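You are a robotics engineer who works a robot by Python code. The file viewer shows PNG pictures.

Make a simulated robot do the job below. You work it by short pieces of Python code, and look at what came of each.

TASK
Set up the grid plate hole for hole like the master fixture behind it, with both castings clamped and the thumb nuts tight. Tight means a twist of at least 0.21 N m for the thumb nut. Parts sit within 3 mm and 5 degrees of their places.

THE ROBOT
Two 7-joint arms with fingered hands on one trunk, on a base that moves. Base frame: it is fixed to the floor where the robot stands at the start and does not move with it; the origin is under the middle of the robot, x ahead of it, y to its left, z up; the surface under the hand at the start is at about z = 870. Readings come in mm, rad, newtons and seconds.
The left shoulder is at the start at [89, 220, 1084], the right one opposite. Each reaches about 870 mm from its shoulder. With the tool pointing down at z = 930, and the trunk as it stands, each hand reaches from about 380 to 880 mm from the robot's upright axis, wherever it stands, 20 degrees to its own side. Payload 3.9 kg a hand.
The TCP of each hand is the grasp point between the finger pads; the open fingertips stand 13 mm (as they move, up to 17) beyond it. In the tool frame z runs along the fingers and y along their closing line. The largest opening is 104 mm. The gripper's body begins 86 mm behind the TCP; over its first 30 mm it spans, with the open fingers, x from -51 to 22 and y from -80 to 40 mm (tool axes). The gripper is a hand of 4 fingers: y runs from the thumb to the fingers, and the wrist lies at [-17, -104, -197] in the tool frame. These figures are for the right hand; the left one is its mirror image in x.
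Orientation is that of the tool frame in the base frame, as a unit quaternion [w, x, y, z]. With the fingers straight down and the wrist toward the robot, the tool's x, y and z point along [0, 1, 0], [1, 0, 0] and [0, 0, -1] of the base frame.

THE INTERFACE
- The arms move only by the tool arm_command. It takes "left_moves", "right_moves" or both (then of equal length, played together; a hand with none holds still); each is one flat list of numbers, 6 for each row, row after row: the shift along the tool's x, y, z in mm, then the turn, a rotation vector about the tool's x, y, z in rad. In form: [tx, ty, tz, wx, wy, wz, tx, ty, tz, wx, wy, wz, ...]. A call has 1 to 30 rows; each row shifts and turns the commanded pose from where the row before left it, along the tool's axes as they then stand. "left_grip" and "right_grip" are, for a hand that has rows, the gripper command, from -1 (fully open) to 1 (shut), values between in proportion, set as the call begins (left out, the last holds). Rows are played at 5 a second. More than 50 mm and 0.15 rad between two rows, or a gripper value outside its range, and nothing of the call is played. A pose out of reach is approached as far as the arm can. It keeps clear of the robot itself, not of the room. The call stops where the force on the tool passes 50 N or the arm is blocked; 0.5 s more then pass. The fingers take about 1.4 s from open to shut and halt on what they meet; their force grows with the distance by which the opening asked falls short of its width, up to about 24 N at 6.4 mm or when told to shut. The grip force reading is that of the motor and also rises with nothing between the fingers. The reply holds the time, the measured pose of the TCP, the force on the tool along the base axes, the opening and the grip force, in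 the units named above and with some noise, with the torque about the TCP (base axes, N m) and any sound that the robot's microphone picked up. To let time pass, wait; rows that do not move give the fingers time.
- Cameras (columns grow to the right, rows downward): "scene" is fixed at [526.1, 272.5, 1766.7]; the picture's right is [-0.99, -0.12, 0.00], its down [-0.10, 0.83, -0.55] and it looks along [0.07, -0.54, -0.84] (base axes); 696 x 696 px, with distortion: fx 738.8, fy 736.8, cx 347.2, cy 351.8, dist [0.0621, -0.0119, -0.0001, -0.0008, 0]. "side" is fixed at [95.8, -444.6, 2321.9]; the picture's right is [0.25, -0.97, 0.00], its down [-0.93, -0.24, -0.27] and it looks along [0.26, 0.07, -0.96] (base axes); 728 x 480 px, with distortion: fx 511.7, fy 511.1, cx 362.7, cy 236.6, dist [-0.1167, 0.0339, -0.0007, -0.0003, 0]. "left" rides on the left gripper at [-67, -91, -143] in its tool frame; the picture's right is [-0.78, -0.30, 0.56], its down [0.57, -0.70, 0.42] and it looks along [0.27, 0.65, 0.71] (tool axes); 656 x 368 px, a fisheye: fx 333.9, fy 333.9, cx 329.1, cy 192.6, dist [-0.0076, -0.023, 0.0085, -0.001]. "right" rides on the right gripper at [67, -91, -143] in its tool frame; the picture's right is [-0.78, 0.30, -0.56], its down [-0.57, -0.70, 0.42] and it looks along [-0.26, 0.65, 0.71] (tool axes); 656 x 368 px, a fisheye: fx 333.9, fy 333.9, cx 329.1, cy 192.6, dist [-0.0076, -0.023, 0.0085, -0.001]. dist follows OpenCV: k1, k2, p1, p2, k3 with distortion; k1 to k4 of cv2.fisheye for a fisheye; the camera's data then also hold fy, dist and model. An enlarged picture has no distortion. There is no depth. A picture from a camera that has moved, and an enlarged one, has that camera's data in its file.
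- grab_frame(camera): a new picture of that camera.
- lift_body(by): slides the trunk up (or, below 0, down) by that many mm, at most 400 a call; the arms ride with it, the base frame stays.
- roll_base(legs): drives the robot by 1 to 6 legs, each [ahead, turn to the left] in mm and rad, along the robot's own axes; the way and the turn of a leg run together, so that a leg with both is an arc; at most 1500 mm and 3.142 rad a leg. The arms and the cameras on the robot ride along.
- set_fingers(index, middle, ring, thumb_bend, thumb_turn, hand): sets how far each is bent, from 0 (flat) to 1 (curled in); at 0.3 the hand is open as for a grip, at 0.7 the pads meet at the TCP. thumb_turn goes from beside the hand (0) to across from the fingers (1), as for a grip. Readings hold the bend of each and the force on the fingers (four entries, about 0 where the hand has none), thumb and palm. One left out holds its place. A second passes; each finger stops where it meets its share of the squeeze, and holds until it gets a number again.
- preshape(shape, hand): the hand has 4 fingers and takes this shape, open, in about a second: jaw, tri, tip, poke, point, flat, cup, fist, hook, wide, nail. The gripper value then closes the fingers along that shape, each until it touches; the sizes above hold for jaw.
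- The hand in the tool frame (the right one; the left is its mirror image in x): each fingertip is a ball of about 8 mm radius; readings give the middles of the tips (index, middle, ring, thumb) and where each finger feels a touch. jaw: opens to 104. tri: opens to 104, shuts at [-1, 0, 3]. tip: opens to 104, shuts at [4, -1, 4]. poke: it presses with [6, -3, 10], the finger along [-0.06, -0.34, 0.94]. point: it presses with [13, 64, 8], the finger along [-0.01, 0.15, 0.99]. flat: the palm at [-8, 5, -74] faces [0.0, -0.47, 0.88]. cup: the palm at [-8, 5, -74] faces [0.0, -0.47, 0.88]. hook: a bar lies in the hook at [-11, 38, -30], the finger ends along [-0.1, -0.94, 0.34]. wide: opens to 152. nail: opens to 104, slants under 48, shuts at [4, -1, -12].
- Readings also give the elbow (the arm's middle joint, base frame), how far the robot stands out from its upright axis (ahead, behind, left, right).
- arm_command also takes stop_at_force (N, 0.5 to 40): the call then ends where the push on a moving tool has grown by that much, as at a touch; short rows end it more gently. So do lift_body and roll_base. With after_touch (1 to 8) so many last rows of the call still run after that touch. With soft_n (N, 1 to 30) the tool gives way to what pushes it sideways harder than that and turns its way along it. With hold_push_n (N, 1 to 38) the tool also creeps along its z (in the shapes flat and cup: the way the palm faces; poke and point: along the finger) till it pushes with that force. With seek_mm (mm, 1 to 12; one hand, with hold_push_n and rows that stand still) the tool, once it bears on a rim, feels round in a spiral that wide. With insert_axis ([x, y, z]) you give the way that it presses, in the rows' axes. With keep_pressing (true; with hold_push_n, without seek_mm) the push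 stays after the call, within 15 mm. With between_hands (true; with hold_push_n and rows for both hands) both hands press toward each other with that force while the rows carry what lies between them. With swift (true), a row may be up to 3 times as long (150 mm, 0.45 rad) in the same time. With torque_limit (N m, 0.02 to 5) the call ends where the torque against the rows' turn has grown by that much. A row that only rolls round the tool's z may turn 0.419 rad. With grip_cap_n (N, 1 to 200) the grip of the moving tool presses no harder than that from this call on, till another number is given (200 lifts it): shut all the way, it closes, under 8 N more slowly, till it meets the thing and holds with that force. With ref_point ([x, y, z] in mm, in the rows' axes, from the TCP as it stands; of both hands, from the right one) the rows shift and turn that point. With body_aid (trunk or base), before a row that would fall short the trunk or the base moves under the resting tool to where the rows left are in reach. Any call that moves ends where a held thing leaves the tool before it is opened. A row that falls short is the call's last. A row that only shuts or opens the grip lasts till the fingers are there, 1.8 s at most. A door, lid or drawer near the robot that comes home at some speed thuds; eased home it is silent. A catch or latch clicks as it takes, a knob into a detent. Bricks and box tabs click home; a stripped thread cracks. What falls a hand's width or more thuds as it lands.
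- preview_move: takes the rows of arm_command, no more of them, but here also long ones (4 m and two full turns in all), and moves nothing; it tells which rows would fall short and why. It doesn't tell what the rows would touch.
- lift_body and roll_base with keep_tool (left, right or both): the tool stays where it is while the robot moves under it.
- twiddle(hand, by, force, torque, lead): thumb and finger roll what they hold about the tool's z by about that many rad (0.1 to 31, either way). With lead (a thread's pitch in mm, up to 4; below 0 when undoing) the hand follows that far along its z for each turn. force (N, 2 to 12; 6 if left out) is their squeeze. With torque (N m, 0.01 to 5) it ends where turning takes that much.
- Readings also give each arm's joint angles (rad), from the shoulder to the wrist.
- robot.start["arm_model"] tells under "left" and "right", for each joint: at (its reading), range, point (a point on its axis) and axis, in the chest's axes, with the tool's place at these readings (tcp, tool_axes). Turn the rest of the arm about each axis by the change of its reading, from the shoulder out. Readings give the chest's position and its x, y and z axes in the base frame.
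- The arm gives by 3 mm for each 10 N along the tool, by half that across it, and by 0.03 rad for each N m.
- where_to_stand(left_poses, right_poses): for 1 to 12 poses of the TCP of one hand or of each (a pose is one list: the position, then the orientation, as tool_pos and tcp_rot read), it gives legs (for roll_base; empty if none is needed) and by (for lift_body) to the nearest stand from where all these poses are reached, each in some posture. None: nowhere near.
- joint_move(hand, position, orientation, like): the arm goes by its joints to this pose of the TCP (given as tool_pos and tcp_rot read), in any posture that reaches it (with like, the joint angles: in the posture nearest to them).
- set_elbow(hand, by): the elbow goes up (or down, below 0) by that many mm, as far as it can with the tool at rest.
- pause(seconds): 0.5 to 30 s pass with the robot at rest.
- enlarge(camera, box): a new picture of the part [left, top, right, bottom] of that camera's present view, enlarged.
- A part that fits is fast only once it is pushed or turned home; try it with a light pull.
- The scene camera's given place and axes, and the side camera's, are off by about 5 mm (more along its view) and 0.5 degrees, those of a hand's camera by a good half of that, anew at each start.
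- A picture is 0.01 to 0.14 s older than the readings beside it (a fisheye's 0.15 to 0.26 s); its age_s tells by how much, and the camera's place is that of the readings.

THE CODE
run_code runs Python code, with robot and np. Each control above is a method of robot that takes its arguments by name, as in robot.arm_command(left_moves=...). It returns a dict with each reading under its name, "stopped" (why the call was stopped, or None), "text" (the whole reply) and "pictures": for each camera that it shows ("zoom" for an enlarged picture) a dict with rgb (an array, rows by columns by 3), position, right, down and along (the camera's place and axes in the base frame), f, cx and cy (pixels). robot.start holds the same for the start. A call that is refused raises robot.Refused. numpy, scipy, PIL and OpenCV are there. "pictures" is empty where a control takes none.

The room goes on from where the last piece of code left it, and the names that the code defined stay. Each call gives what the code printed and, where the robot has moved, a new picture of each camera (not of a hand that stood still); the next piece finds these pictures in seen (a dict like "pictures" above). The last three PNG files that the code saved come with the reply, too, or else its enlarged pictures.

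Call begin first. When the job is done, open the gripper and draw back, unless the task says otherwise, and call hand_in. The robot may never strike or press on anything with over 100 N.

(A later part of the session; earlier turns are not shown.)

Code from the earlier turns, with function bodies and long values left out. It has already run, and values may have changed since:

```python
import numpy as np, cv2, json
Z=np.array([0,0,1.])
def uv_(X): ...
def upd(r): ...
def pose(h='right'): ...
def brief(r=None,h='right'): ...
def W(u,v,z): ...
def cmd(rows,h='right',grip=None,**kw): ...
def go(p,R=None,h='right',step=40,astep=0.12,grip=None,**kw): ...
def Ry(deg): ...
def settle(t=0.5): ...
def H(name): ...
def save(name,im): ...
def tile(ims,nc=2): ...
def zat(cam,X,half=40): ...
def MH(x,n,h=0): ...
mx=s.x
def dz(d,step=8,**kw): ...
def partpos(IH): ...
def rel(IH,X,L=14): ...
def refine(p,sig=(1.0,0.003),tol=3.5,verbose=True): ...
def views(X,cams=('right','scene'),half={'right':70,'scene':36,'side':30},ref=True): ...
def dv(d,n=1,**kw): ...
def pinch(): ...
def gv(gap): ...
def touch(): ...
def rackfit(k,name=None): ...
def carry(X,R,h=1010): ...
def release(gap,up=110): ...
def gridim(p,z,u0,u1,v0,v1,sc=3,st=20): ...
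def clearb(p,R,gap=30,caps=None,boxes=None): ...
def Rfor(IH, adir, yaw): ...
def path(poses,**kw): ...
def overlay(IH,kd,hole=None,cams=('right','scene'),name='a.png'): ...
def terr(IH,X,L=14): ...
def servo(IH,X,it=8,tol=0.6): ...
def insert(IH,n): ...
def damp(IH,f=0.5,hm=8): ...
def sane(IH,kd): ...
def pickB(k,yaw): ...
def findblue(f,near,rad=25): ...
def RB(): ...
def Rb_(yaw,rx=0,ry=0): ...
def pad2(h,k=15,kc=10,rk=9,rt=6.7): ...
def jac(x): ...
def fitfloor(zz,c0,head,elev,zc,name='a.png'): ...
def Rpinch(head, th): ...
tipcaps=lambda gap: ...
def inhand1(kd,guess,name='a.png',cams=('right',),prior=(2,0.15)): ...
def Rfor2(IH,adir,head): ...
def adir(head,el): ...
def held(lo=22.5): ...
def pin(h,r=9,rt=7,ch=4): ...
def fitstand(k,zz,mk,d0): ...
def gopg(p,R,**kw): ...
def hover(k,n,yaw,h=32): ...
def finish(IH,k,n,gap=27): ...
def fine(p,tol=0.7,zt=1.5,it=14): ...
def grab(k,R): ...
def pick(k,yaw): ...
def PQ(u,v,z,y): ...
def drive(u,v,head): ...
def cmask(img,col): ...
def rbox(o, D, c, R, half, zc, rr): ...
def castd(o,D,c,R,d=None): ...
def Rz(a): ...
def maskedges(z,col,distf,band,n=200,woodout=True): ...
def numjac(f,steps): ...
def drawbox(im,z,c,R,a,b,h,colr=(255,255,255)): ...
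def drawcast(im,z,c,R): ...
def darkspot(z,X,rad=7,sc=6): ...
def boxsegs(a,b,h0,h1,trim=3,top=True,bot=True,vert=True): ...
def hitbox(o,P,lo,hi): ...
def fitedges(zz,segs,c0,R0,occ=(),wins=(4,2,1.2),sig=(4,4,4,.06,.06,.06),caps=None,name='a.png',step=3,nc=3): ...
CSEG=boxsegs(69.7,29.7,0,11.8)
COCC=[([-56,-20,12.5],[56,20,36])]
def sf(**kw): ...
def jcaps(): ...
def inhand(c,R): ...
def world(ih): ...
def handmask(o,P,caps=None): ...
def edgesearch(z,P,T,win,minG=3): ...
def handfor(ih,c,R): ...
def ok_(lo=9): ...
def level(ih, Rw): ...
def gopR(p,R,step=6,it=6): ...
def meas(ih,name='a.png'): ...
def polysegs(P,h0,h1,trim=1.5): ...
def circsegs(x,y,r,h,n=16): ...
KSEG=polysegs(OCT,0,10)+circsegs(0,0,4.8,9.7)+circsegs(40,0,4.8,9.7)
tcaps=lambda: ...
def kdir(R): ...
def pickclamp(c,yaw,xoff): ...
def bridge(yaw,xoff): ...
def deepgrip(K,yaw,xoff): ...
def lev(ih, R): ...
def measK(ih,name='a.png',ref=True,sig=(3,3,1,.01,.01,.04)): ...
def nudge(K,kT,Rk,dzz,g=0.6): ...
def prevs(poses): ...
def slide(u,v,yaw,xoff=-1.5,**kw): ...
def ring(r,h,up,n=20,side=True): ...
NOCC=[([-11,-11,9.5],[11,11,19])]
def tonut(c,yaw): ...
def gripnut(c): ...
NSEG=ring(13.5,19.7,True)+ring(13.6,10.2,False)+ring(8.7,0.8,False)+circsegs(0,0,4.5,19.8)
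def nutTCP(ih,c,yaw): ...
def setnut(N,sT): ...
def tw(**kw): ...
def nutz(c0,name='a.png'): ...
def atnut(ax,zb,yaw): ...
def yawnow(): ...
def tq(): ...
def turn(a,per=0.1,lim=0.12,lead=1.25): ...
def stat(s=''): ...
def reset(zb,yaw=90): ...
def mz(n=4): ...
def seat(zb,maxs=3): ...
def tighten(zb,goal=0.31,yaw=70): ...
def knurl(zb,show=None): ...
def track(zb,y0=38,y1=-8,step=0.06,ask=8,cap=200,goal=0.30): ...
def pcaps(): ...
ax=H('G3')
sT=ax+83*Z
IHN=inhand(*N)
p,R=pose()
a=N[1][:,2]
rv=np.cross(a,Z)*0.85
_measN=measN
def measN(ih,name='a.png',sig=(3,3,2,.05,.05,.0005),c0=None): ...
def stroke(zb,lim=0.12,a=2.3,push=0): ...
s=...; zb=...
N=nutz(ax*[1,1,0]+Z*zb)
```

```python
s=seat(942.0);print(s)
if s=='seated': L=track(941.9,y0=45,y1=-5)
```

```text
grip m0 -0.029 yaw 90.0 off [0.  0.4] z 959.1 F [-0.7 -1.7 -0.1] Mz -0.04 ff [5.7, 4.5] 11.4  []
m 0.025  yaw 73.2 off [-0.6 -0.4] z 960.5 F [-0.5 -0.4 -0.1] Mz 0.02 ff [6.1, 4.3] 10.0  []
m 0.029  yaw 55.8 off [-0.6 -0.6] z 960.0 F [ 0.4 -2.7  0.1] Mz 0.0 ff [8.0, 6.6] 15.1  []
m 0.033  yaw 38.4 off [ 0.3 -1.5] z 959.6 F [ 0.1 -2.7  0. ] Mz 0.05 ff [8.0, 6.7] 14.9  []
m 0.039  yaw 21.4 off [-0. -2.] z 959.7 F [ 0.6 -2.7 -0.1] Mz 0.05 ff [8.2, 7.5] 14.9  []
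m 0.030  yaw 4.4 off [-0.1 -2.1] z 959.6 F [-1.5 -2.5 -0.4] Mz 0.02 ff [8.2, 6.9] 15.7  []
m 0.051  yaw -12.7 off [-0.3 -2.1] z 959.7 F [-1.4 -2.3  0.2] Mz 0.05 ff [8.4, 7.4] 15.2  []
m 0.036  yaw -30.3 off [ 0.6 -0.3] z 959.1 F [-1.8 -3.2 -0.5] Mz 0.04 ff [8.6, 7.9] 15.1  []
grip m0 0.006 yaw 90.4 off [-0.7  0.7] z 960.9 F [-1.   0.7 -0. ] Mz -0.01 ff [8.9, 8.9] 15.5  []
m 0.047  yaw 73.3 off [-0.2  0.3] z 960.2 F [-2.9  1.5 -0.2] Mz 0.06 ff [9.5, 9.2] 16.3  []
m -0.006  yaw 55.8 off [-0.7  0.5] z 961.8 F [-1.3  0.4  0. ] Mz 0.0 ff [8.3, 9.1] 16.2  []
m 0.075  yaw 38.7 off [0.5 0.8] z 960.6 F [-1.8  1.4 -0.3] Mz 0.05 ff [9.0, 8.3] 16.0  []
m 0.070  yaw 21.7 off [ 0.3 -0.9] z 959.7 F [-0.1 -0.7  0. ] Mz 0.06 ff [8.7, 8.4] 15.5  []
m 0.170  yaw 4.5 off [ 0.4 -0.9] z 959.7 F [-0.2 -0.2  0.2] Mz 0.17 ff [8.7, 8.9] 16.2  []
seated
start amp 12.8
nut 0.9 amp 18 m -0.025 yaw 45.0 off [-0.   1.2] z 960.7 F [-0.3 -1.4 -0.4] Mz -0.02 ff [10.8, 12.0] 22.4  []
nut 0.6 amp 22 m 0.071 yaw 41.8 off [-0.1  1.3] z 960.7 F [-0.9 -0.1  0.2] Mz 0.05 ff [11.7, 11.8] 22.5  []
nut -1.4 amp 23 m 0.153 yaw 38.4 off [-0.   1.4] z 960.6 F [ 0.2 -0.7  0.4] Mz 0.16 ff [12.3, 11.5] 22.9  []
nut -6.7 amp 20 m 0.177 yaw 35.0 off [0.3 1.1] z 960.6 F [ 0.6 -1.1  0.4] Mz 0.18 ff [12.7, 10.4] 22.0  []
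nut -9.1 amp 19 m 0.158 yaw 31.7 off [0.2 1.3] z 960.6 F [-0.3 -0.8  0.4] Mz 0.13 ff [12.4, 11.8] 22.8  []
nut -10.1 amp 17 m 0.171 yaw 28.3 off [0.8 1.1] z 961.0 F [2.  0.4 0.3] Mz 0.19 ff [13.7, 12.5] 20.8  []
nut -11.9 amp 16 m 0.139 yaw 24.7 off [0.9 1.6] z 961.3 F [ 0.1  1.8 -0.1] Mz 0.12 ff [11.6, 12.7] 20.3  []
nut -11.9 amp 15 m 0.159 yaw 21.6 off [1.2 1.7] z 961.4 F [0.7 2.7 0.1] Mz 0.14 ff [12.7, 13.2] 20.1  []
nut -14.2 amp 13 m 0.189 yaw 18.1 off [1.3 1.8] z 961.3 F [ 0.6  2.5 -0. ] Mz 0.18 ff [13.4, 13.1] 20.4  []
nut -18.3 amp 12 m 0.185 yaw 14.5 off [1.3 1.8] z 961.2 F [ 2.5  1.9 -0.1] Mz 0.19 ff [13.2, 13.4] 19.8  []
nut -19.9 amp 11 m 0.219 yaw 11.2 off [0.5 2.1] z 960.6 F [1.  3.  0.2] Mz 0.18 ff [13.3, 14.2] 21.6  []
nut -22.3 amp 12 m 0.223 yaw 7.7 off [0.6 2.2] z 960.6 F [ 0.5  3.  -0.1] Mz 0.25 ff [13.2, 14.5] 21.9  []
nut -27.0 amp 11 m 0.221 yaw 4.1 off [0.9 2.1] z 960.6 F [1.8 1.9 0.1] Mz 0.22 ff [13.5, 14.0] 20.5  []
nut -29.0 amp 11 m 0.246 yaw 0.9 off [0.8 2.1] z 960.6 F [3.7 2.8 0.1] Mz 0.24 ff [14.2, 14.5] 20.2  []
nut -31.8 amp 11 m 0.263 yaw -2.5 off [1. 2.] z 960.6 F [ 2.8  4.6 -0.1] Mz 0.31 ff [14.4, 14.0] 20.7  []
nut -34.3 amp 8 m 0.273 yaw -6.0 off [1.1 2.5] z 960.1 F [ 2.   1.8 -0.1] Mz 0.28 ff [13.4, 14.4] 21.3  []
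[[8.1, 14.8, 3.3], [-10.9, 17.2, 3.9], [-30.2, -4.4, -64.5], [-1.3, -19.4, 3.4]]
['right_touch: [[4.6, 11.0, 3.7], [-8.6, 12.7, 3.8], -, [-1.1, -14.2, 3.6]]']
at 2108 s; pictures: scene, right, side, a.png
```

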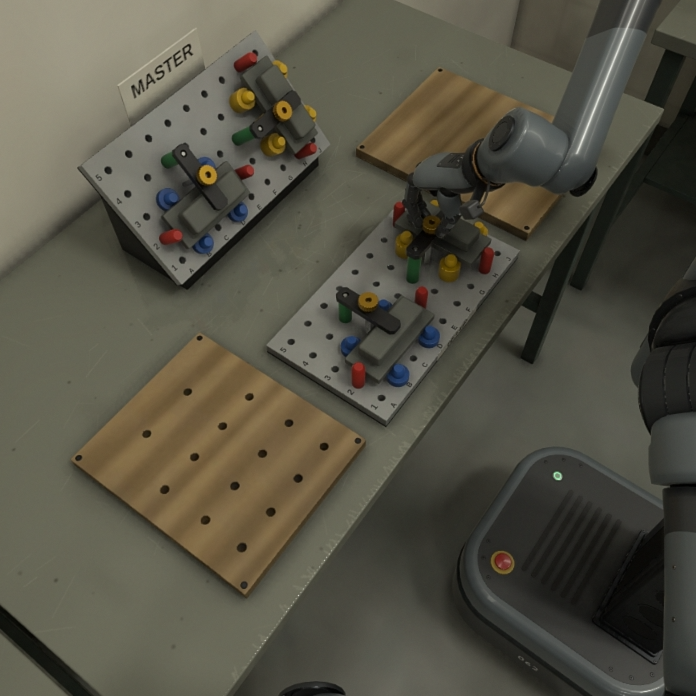

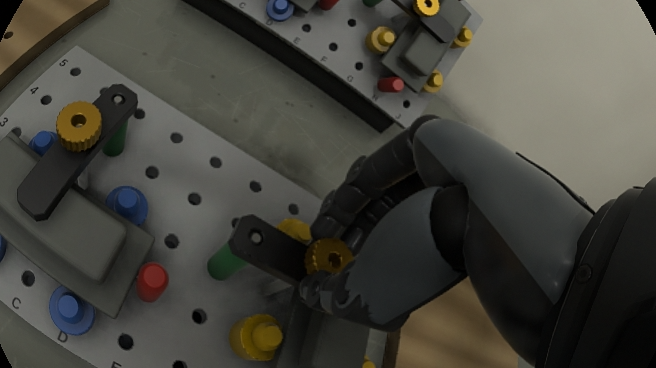

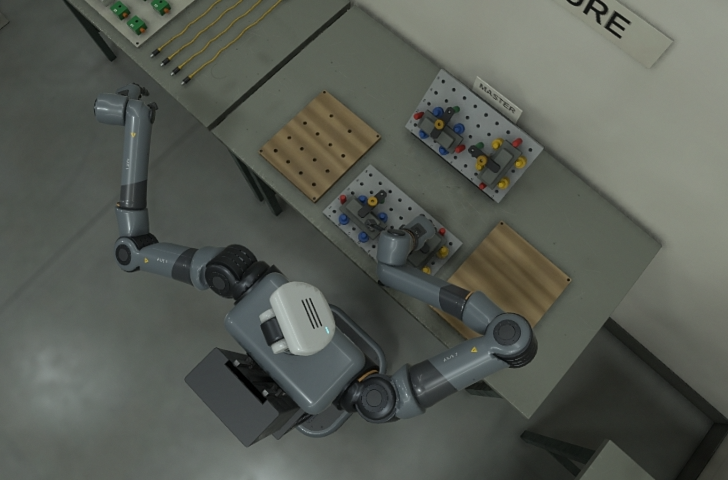

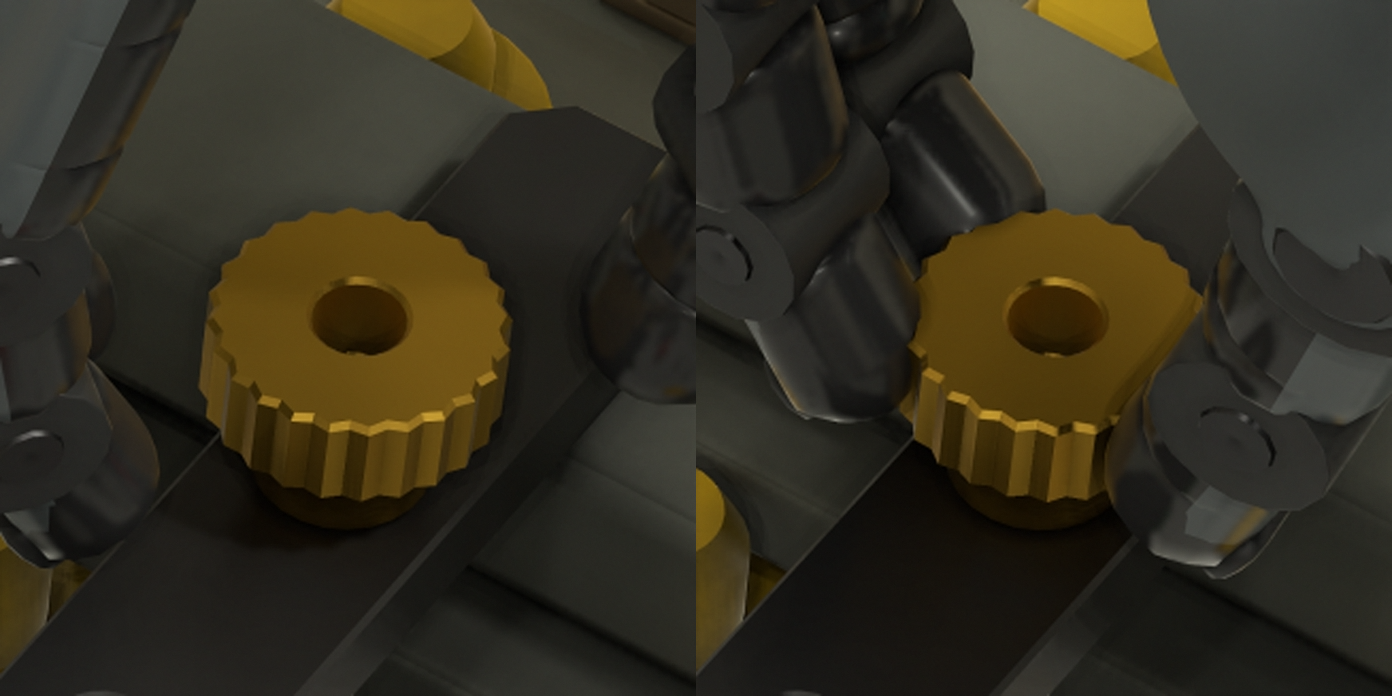

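```python
L=track(941.9,y0=42,y1=-5,goal=0.305)
ph1=knurl(941.9)[0];cmd([[0]*6],grip=gv(42));m=mz(6);ph2=knurl(941.9)[0];stat('open m %.3f nut %.1f'%(m,(ph2-ph1+7.5)%15-7.5))
```

```text
start amp 13.9
nut 0.7 amp 20 m 0.015 yaw 41.7 off [-0.5  0.1] z 959.8 F [-0.5  0.6 -0.1] Mz 0.03 ff [10.7, 12.6] 21.8  []
nut 0.5 amp 22 m 0.083 yaw 38.9 off [-0.5  0.4] z 959.7 F [-0.7  0.2  0.3] Mz 0.09 ff [10.6, 12.8] 22.7  []
nut -0.2 amp 21 m 0.173 yaw 35.4 off [-0.8 -0.1] z 959.5 F [-0.5  0.1 -0. ] Mz 0.17 ff [11.1, 11.7] 22.4  []
nut -1.0 amp 18 m 0.264 yaw 32.0 off [-0.7 -0.3] z 959.6 F [-0.3 -0.6 -0. ] Mz 0.27 ff [12.5, 10.2] 22.0  []
nut -5.4 amp 16 m 0.284 yaw 28.6 off [0.9 0. ] z 960.3 F [ 0.1 -1.1 -0.2] Mz 0.29 ff [13.4, 10.2] 21.6  []
nut -6.7 amp 15 m 0.297 yaw 25.3 off [0.7 0.3] z 960.2 F [-0.4 -0.6 -0.4] Mz 0.3 ff [13.5, 10.7] 22.6  []
nut -9.2 amp 15 m 0.291 yaw 21.9 off [0.4 0.5] z 961.7 F [-0.7 -0.9 -0.2] Mz 0.28 ff [13.2, 10.9] 22.8  []
nut -10.5 amp 13 m 0.143 yaw 18.0 off [0.1 1.3] z 961.9 F [-0.8  1.3 -1.7] Mz 0.13 ff [10.9, 14.4] 20.8  []
[[7.8, 15.5, 2.1], [-10.7, 16.7, 3.7], [-29.6, -4.5, -64.0], [3.3, -17.9, 3.0]]
['right_touch: [[5.6, 12.2, 3.4], [-7.9, 13.3, 4.1], -, [0.9, -13.4, 2.9]]']
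open m 0.010 nut 0.5 yaw 17.7 off [-1.   0.8] z 960.1 F [-0.1 -0.1  0.3] Mz 0.02 ff [0.0, 0.0] 0.0  []
at 2138 s; pictures: scene, right, side, a.png
```

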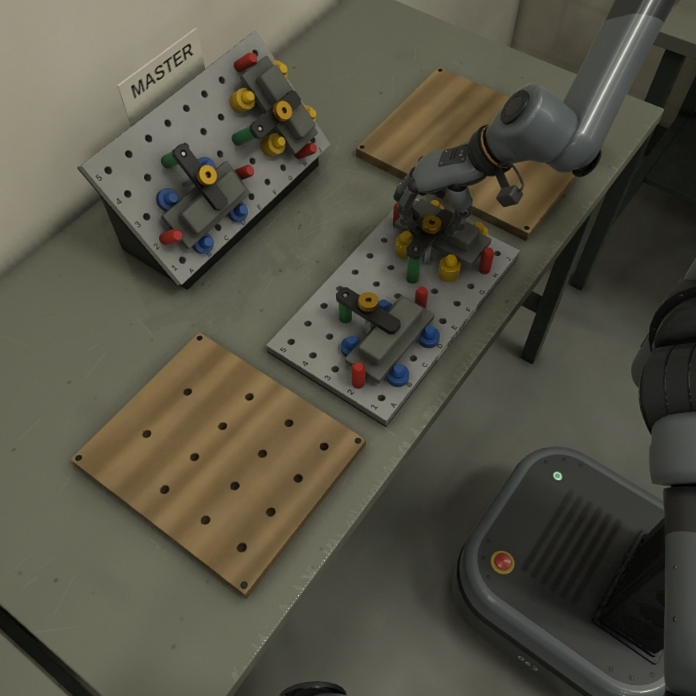

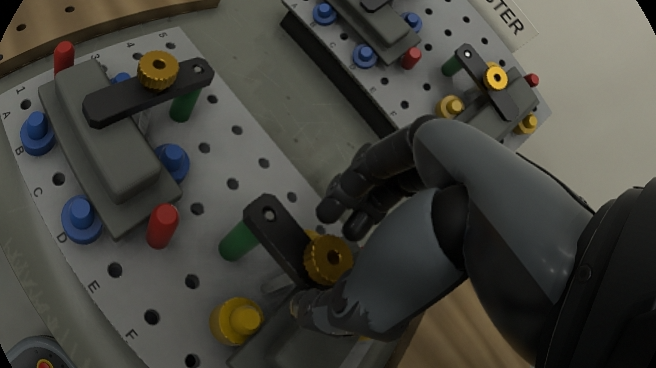

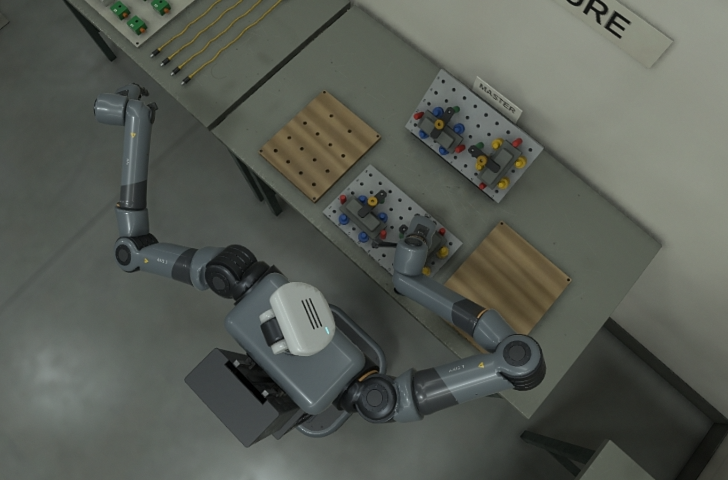

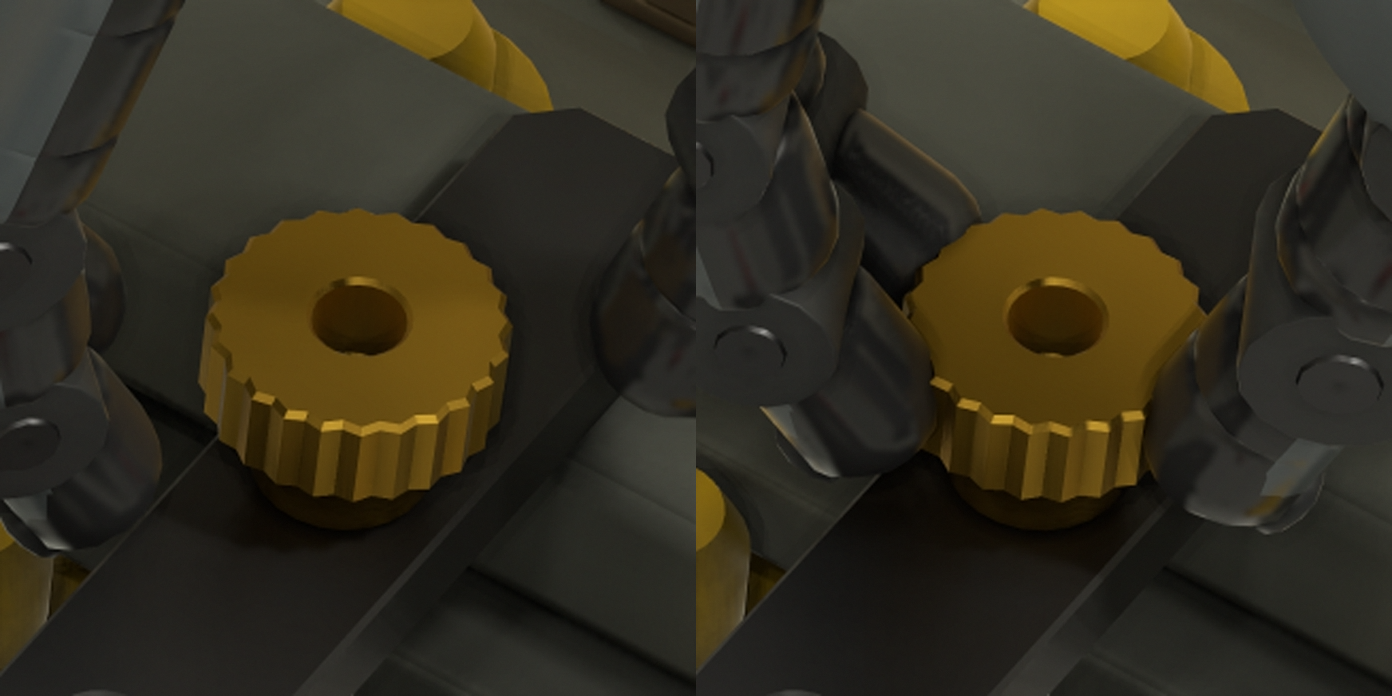

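```python
L=track(941.9,y0=42,y1=5,goal=0.255,step=0.045)
cmd([[0]*6],grip=gv(42));settle();r=dz(30,6,stop_at_force=4);print(r['stopped']);dz(20,20)
ax=H('C3');T,R=atnut(ax,927.9,40)
go(T+Z*64,R);gopR(T+Z*22,R,step=8);r=go(T,R,step=4,stop_at_force=3);print(r['stopped'])
if not r['stopped']:
    L=track(927.9,y0=42,y1=5,goal=0.275,step=0.045)
    ph1=knurl(927.9)[0];cmd([[0]*6],grip=gv(42));m=mz(4);ph2=knurl(927.9)[0];stat('open m %.3f nut %.1f'%(m,(ph2-ph1+7.5)%15-7.5))
```

```text
start amp 15.4
nut 0.1 amp 22 m 0.051 yaw 42.3 off [0.6 0. ] z 960.7 F [-1.1 -1.4  0.2] Mz 0.04 ff [11.2, 9.3] 21.1  []
nut -0.1 amp 19 m 0.117 yaw 39.8 off [0.5 0.1] z 960.7 F [-1.1 -0.3 -0. ] Mz 0.15 ff [12.5, 8.7] 21.3  []
nut -0.4 amp 18 m 0.189 yaw 37.1 off [-1.6 -1.2] z 960.3 F [-0.7 -0.4 -0.3] Mz 0.18 ff [12.5, 9.9] 20.6  []
nut -0.4 amp 17 m 0.181 yaw 34.8 off [-0.6  0.2] z 960.5 F [-0.7 -0.2 -0.2] Mz 0.18 ff [13.0, 10.5] 19.8  []
nut -0.5 amp 18 m 0.221 yaw 32.2 off [-0.5  0.6] z 960.2 F [-1.8  2.   0.2] Mz 0.24 ff [14.1, 9.8] 20.6  []
nut -0.8 amp 18 m 0.254 yaw 29.8 off [-0.5  0.6] z 960.1 F [-2.   2.3 -0. ] Mz 0.23 ff [13.9, 9.7] 21.1  []
nut -1.0 amp 17 m 0.246 yaw 27.0 off [-0.9 -0.1] z 960.4 F [-1.5  2.2 -0. ] Mz 0.24 ff [13.3, 9.6] 21.4  []
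nut -1.5 amp 14 m 0.274 yaw 24.7 off [-0.7 -0.3] z 960.5 F [-2.5  0.8  0.4] Mz 0.3 ff [11.8, 9.2] 20.9  []
[[8.6, 16.7, 3.2], [-10.6, 16.9, 2.6], [-30.5, -4.7, -64.4], [-1.2, -18.3, 1.3]]
['right_touch: [[5.4, 10.9, 2.8], [-9.2, 13.7, 2.6], -, [0.3, -13.4, 1.9]]']
None
None
start amp 21.8
nut 0.2 amp 20 m -0.005 yaw 41.6 off [-0.7  0.6] z 945.9 F [0.  0.9 0.2] Mz -0.01 ff [10.5, 7.7] 16.2  []
nut 0.2 amp 21 m -0.003 yaw 39.5 off [0.8 0.5] z 946.3 F [-1.7 -0.   0.3] Mz -0.06 ff [13.7, 10.6] 23.2  []
nut 0.0 amp 23 m 0.084 yaw 37.0 off [0.8 0.7] z 946.3 F [-2.5  2.1 -0.3] Mz 0.08 ff [14.2, 10.9] 22.9  []
nut -0.6 amp 22 m 0.192 yaw 34.7 off [0.5 2.9] z 945.6 F [-2.1  1.3 -0.2] Mz 0.18 ff [15.2, 10.7] 22.5  []
nut -1.6 amp 23 m 0.237 yaw 32.0 off [0.6 3.2] z 945.4 F [-1.3  2.4  0.2] Mz 0.26 ff [15.2, 10.6] 21.7  []
[[9.3, 14.4, 4.1], [-11.0, 15.6, 3.0], [-30.0, -4.9, -65.1], [1.0, -19.8, 3.3]]
['right_touch: [[4.8, 12.3, 3.8], [-8.8, 11.0, 2.9], -, [0.0, -13.8, 2.8]]']
open m 0.000 nut -0.0 yaw 31.6 off [1.3 0.9] z 946.1 F [ 0.1 -0.1 -0.1] Mz -0.01 ff [0.0, 0.0] 0.0  []
at 2192 s; pictures: scene, right, side, a.png
```

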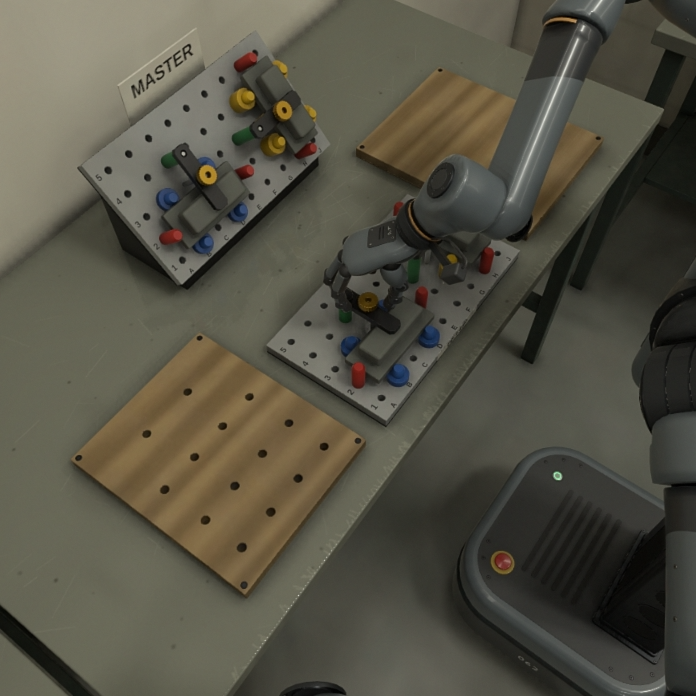

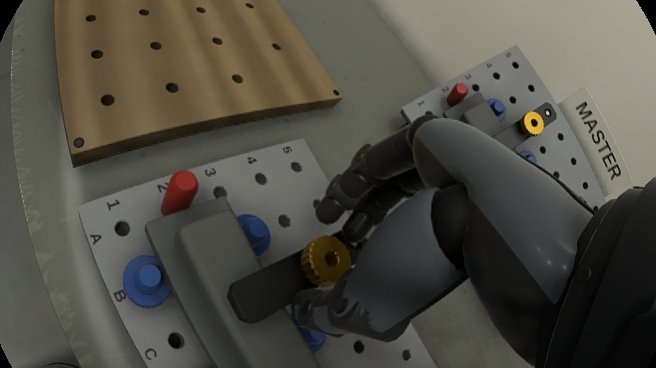

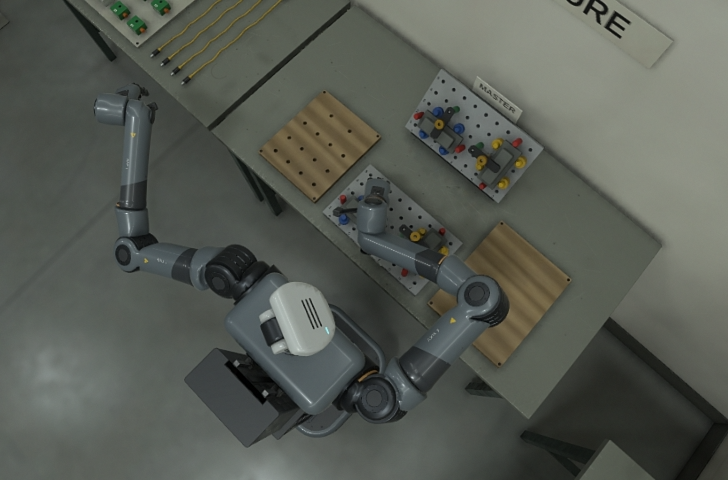

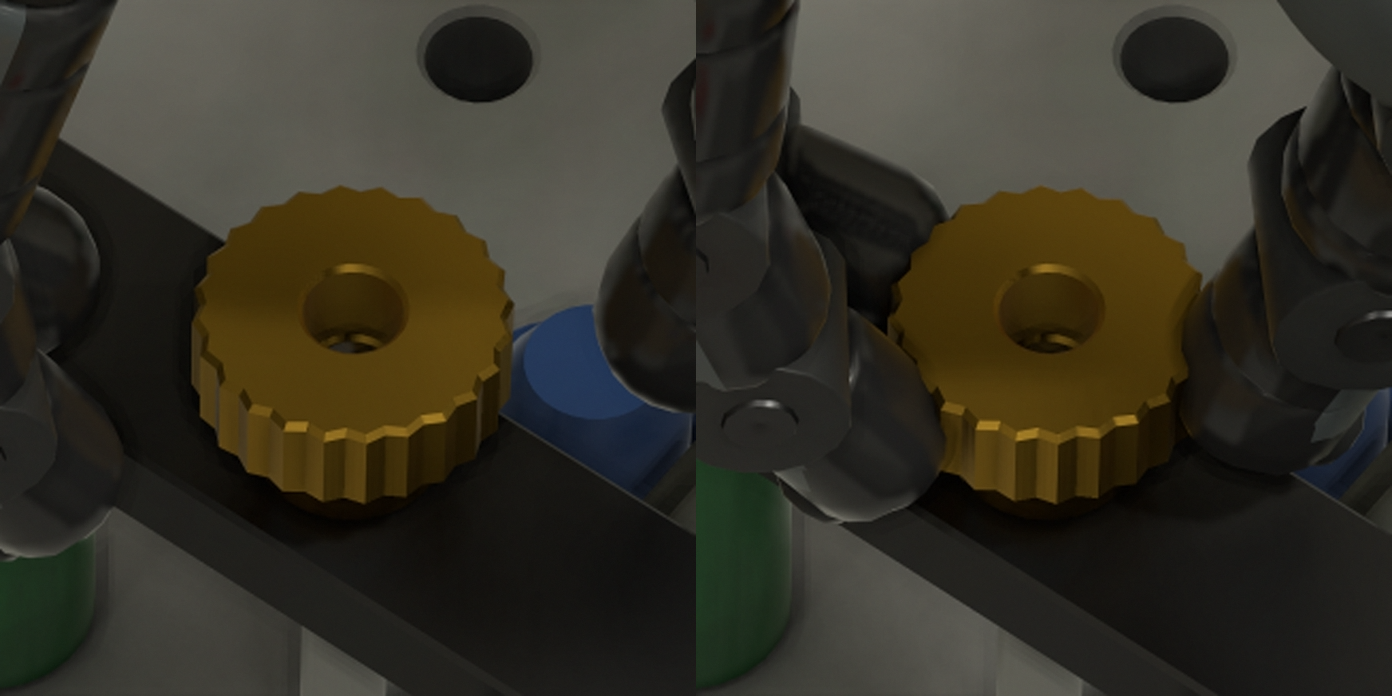

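```python
L=track(927.9,y0=40,y1=5,goal=0.29,step=0.05)
ph1=knurl(927.9)[0];cmd([[0]*6],grip=gv(42));m=mz(4);ph2=knurl(927.9)[0];stat('open m %.3f nut %.1f'%(m,(ph2-ph1+7.5)%15-7.5))
```

```text
start amp 22.6
nut 0.2 amp 20 m 0.003 yaw 40.0 off [-0.  -0.1] z 946.0 F [-1.   0.2 -0.2] Mz 0.0 ff [13.1, 10.1] 22.7  []
nut 0.1 amp 21 m 0.030 yaw 37.0 off [-1.1  1.2] z 946.2 F [-0.4  0.1  0.2] Mz 0.03 ff [13.3, 11.6] 22.5  []
nut -0.1 amp 22 m 0.121 yaw 34.4 off [-0.9  1.3] z 946.2 F [-2.   2.5  0.2] Mz 0.15 ff [15.2, 9.8] 21.4  []
nut -0.9 amp 23 m 0.186 yaw 31.9 off [0.8 0.6] z 946.6 F [-1.5  2.5  0.3] Mz 0.17 ff [16.5, 9.3] 21.3  []
nut -1.9 amp 25 m 0.254 yaw 28.9 off [0.5 0.8] z 946.7 F [-0.3  4.4 -0.2] Mz 0.25 ff [16.9, 10.5] 21.3  []
nut -3.3 amp 26 m 0.261 yaw 26.1 off [-1.4  2. ] z 945.9 F [-0.6  5.3 -0.2] Mz 0.25 ff [17.4, 11.2] 22.0  []
nut -4.4 amp 28 m 0.245 yaw 23.4 off [-1.2  2.1] z 946.1 F [-0.9  5.6  0.4] Mz 0.25 ff [16.9, 10.7] 21.9  []
nut -5.7 amp 27 m 0.263 yaw 20.4 off [-1.   2.3] z 945.9 F [-0.4  5.8 -0.1] Mz 0.26 ff [16.1, 10.5] 22.0  []
nut -6.3 amp 29 m 0.095 yaw 17.2 off [0.6 2.8] z 946.3 F [-0.8  8.7  0.1] Mz 0.08 ff [12.9, 14.3] 23.8  []
[[7.4, 13.9, 3.9], [-11.3, 17.2, 4.4], [-30.0, -5.2, -64.0], [2.1, -17.7, 3.9]]
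['right_touch: [[3.7, 11.6, 3.7], [-9.5, 12.5, 3.4], -, [0.4, -12.9, 1.6]]']
open m -0.015 nut 0.4 yaw 17.2 off [0.5 2.6] z 946.2 F [ 0.7  0.1 -0.2] Mz -0.05 ff [0.0, 0.1] 0.1  []
at 2220 s; pictures: scene, right, side, a.png
```

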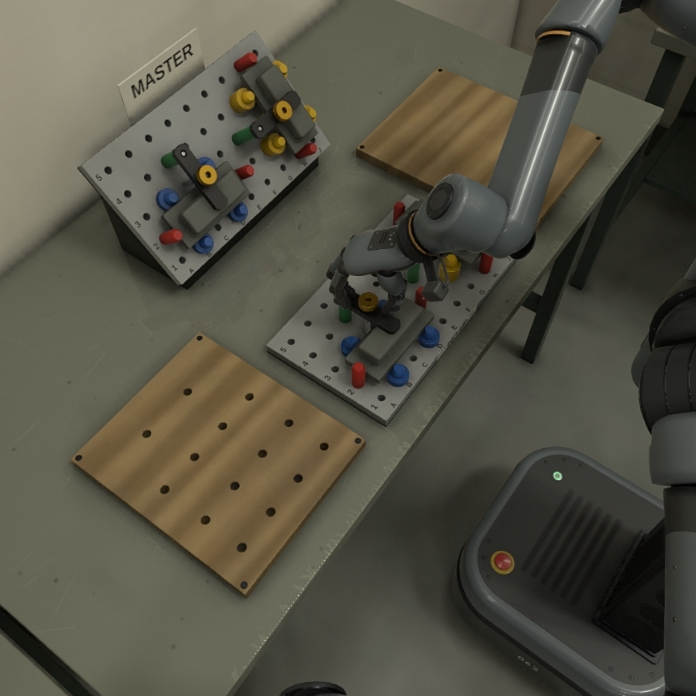

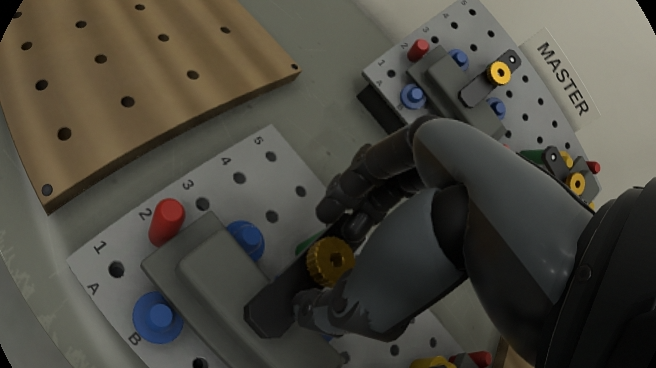

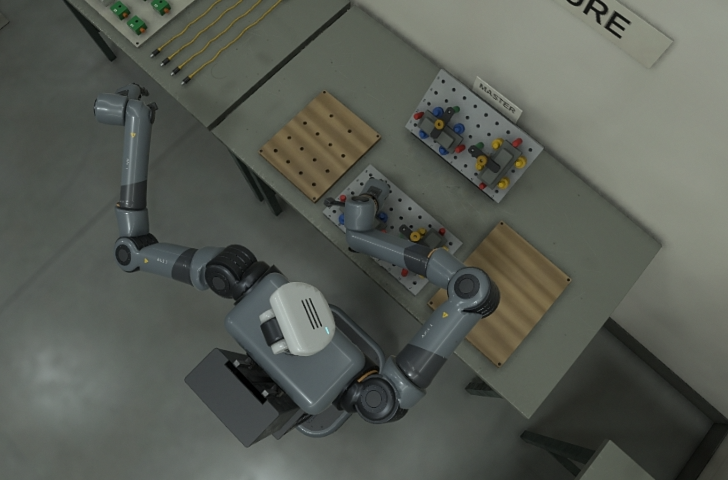

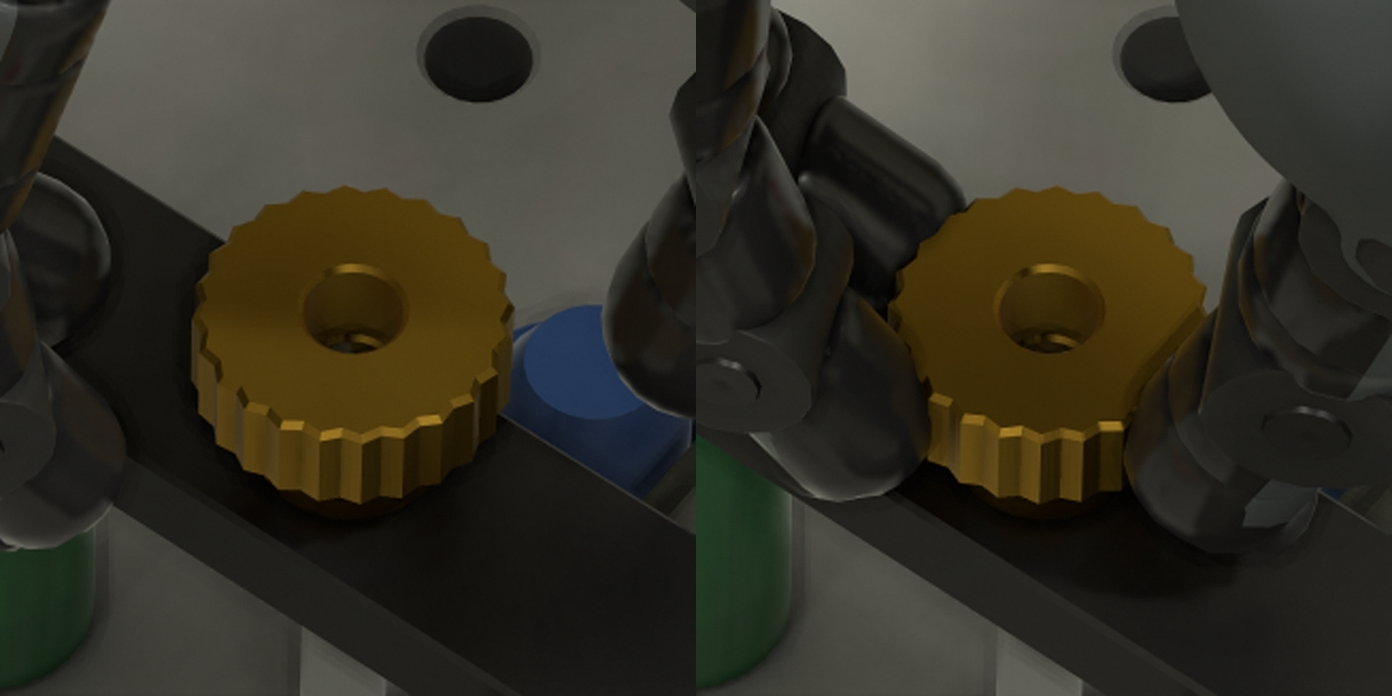

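```python
def short(zb,y0=40,a=0.34):
    if not reset(zb,y0):return
    fine(atnut(ax,zb,y0)[0],tol=0.5,zt=1.0,it=5)
    ph0=knurl(zb)[0];cmd([[0]*6],grip=gv(8),grip_cap_n=200);settle(0.5)
    r=turn(a,per=0.03,lim=0.33,lead=0.7);m1=r['right_moment'][2];st=r['stopped'];m=mz(3);stat('end %.2f held %.3f %s'%(m1,m,(st or '')[:50]))
    cmd([[0]*6],grip=gv(41));settle(0.5);ph1=knurl(zb)[0];d=(ph1-ph0+12)%15-12;print('  nut moved %.1f'%d);return d,m
for k in range(4):
    o=short(927.9)
    if o is None or o[1]>0.30:break
```

```text
end 0.34 held 0.283  yaw 20.9 off [-0.2  1.8] z 947.0 F [-1.4  4.9 -0.1] Mz 0.27 ff [15.1, 12.7] 22.5  []
  nut moved -3.1
end 0.32 held 0.136 stopped in row 10 (right hand): the torque grew by yaw 25.9 off [-0.3  2.1] z 946.3 F [1.2 3.8 0. ] Mz 0.11 ff [14.7, 13.8] 22.1  []
  nut moved -2.0
end 0.28 held 0.158 stopped in row 10 (right hand): the torque grew by yaw 25.0 off [-1.   1.7] z 945.9 F [-0.8  1.2  0.3] Mz 0.15 ff [11.4, 14.7] 22.7  []
  nut moved -1.4
end 0.30 held 0.174 stopped in row 10 (right hand): the torque grew by yaw 25.5 off [-0.2  1.2] z 945.3 F [-1.7  1.  -0.4] Mz 0.1 ff [11.8, 13.8] 21.8  []
  nut moved -1.7
at 2277 s; pictures: scene, right, side, 3499_zoom.png, 3507_zoom.png, 3517_zoom.png
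```

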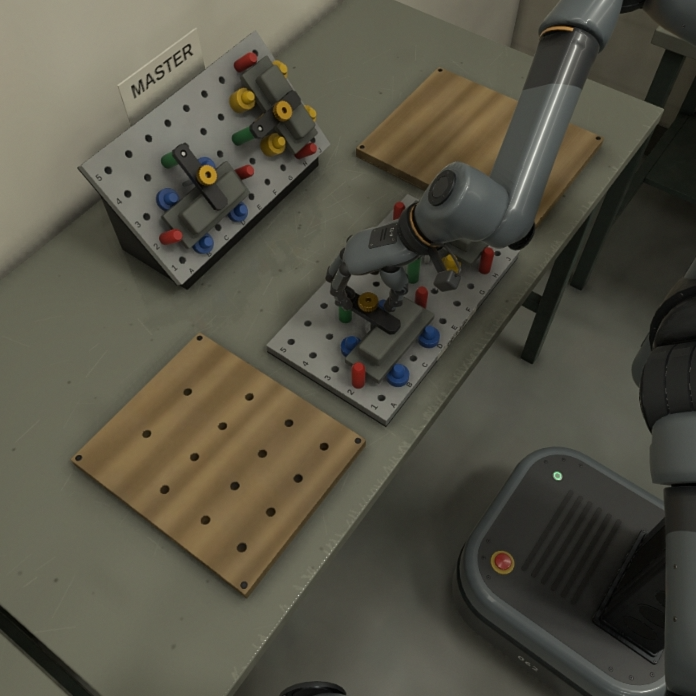

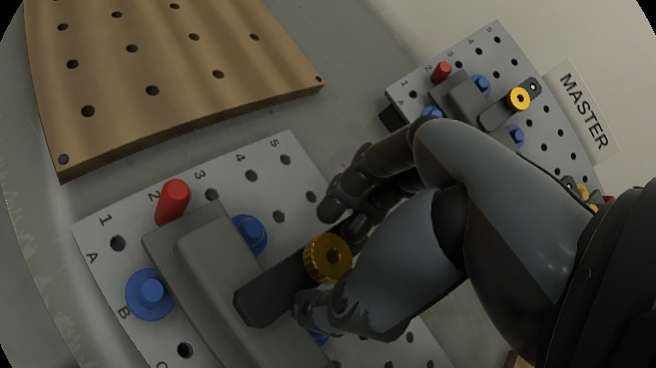

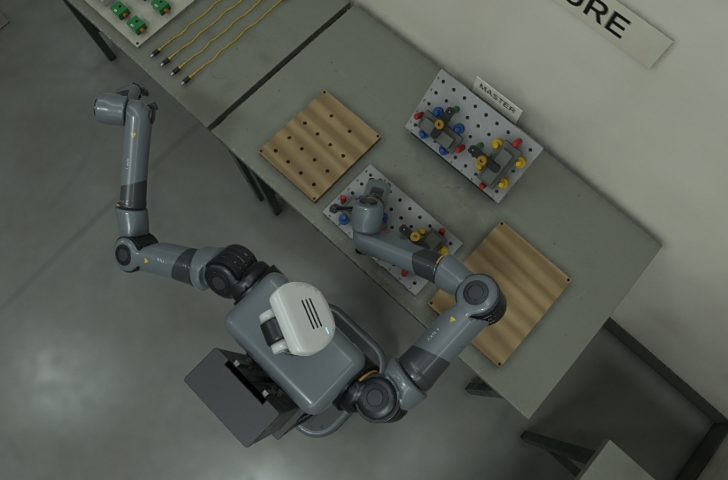

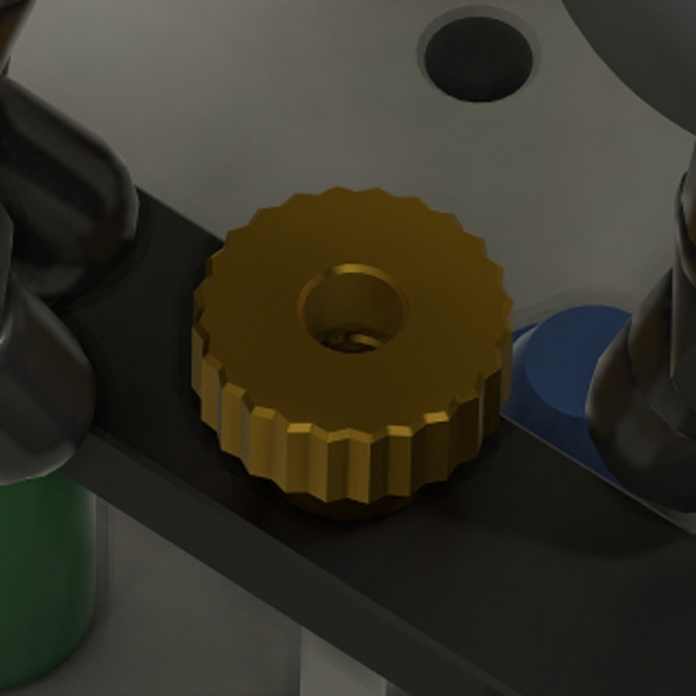

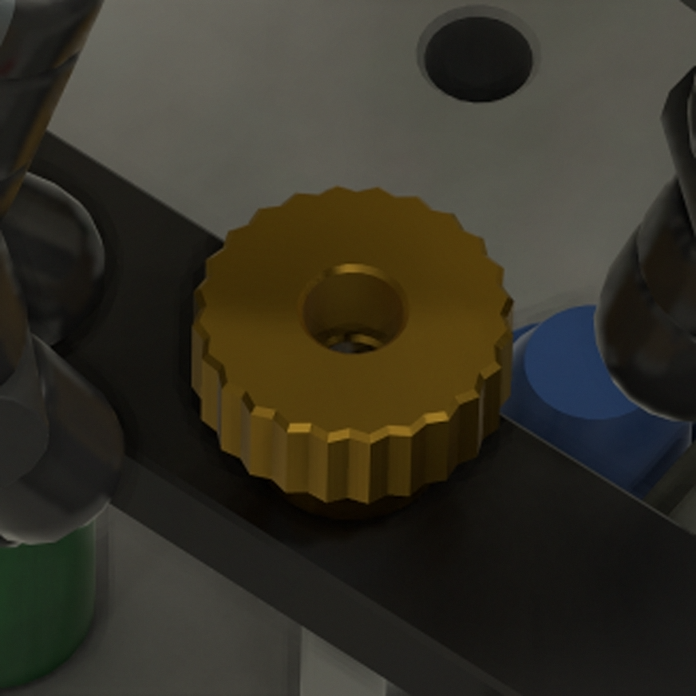

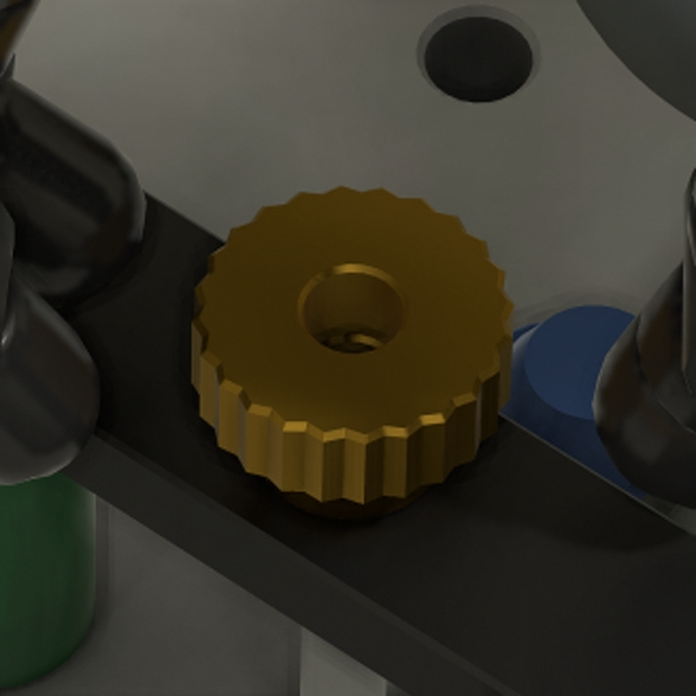

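```python
r=dz(30,6,stop_at_force=4);print(r['stopped']);dz(70,25)
P=[(W(690,-300,1060),Ry(25)),(W(640,-640,1080),Ry(10))]
if prevs(P): path(P)
r=upd(robot.preshape(shape='jaw',hand='right'));cmd([[0]*6],grip=-1);settle(2);brief()
for nm,c,d,seg,occ in(('cast1',H('C2')+11*Z,90,CSEG,COCC),('cast2',H('H3')+25*Z,180,CSEG,COCC),('clampC',H('C3')+48*Z,0,KSEG[:16]+KSEG[32:],()),('clampG',H('G3')+62*Z,90,KSEG[:16]+KSEG[32:],())):
    zz=[zat('scene',c+10*Z,65),zat('side',c,40)];print(nm,'nominal',uv_(c),d)
    fitedges(zz,seg,c,Rz(d),occ,wins=(2.5,1.5,1),step=2,sig=(3,3,2,.03,.03,.04),name=None)
for nm,c in(('nutC',H('C3')+58*Z),('nutG',H('G3')+72*Z)):
    zz=[zat('scene',c+10*Z,18),zat('side',c+10*Z,12)];print(nm,'nominal',uv_(c))
    fitedges(zz,NSEG,c,Rz(0),NOCC,wins=(1.5,1),step=2,sig=(3,3,2,.05,.05,.0005),name=None)
save('a.png',tile([zat('scene',W(675,-100,890),135)['rgb'],zat('scene',MH(mx,'E3',20),145)['rgb']],2))
save('b.png',tile([zat('side',W(675,-100,890),62)['rgb'],zat('side',MH(mx,'E3',20),66)['rgb']],2))
```

```text
None
6 every row is in reach
t 2289.1 uvz [ 639.31 -640.58 1080.3 ] yaw 10.2 F [-0.72  0.06 -0.1 ] gap 97.0 gf 0.0 ff [0.0, 0.0, 0.1, 0.0, 0.0, 0.0] stop None
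cast1 nominal [635.76 -18.69 880.81] 90
fit n [244, 265] med 0.18 c [635.77 -18.09 881.05] dir 88.99 tilt [-0.22  0.25]
cast2 nominal [ 675.76 -218.69  894.81] 180
fit n [181, 272] med 0.19 c [ 676.03 -219.2   894.68] dir 179.39 tilt [-0.08  0.65]
clampC nominal [675.76 -18.69 917.81] 0
fit n [183, 174] med 0.18 c [675.85 -17.94 917.69] dir -2.49 tilt [ 0.29 -0.51]
clampG nominal [ 675.76 -178.69  931.81] 90
fit n [180, 175] med 0.15 c [ 675.66 -178.29  931.5 ] dir 89.26 tilt [-0.94 -0.29]
nutC nominal [675.76 -18.69 927.81]
fit n [99, 87] med 0.12 c [675.87 -18.79 927.5 ] dir -0.00 tilt [-0.12 -0.13]
nutG nominal [ 675.76 -178.69  941.81]
fit n [103, 84] med 0.18 c [ 675.93 -178.87  941.51] dir -0.00 tilt [-0.19 -0.1 ]
at 2298 s; pictures: scene, right, side, a.png, b.png
```

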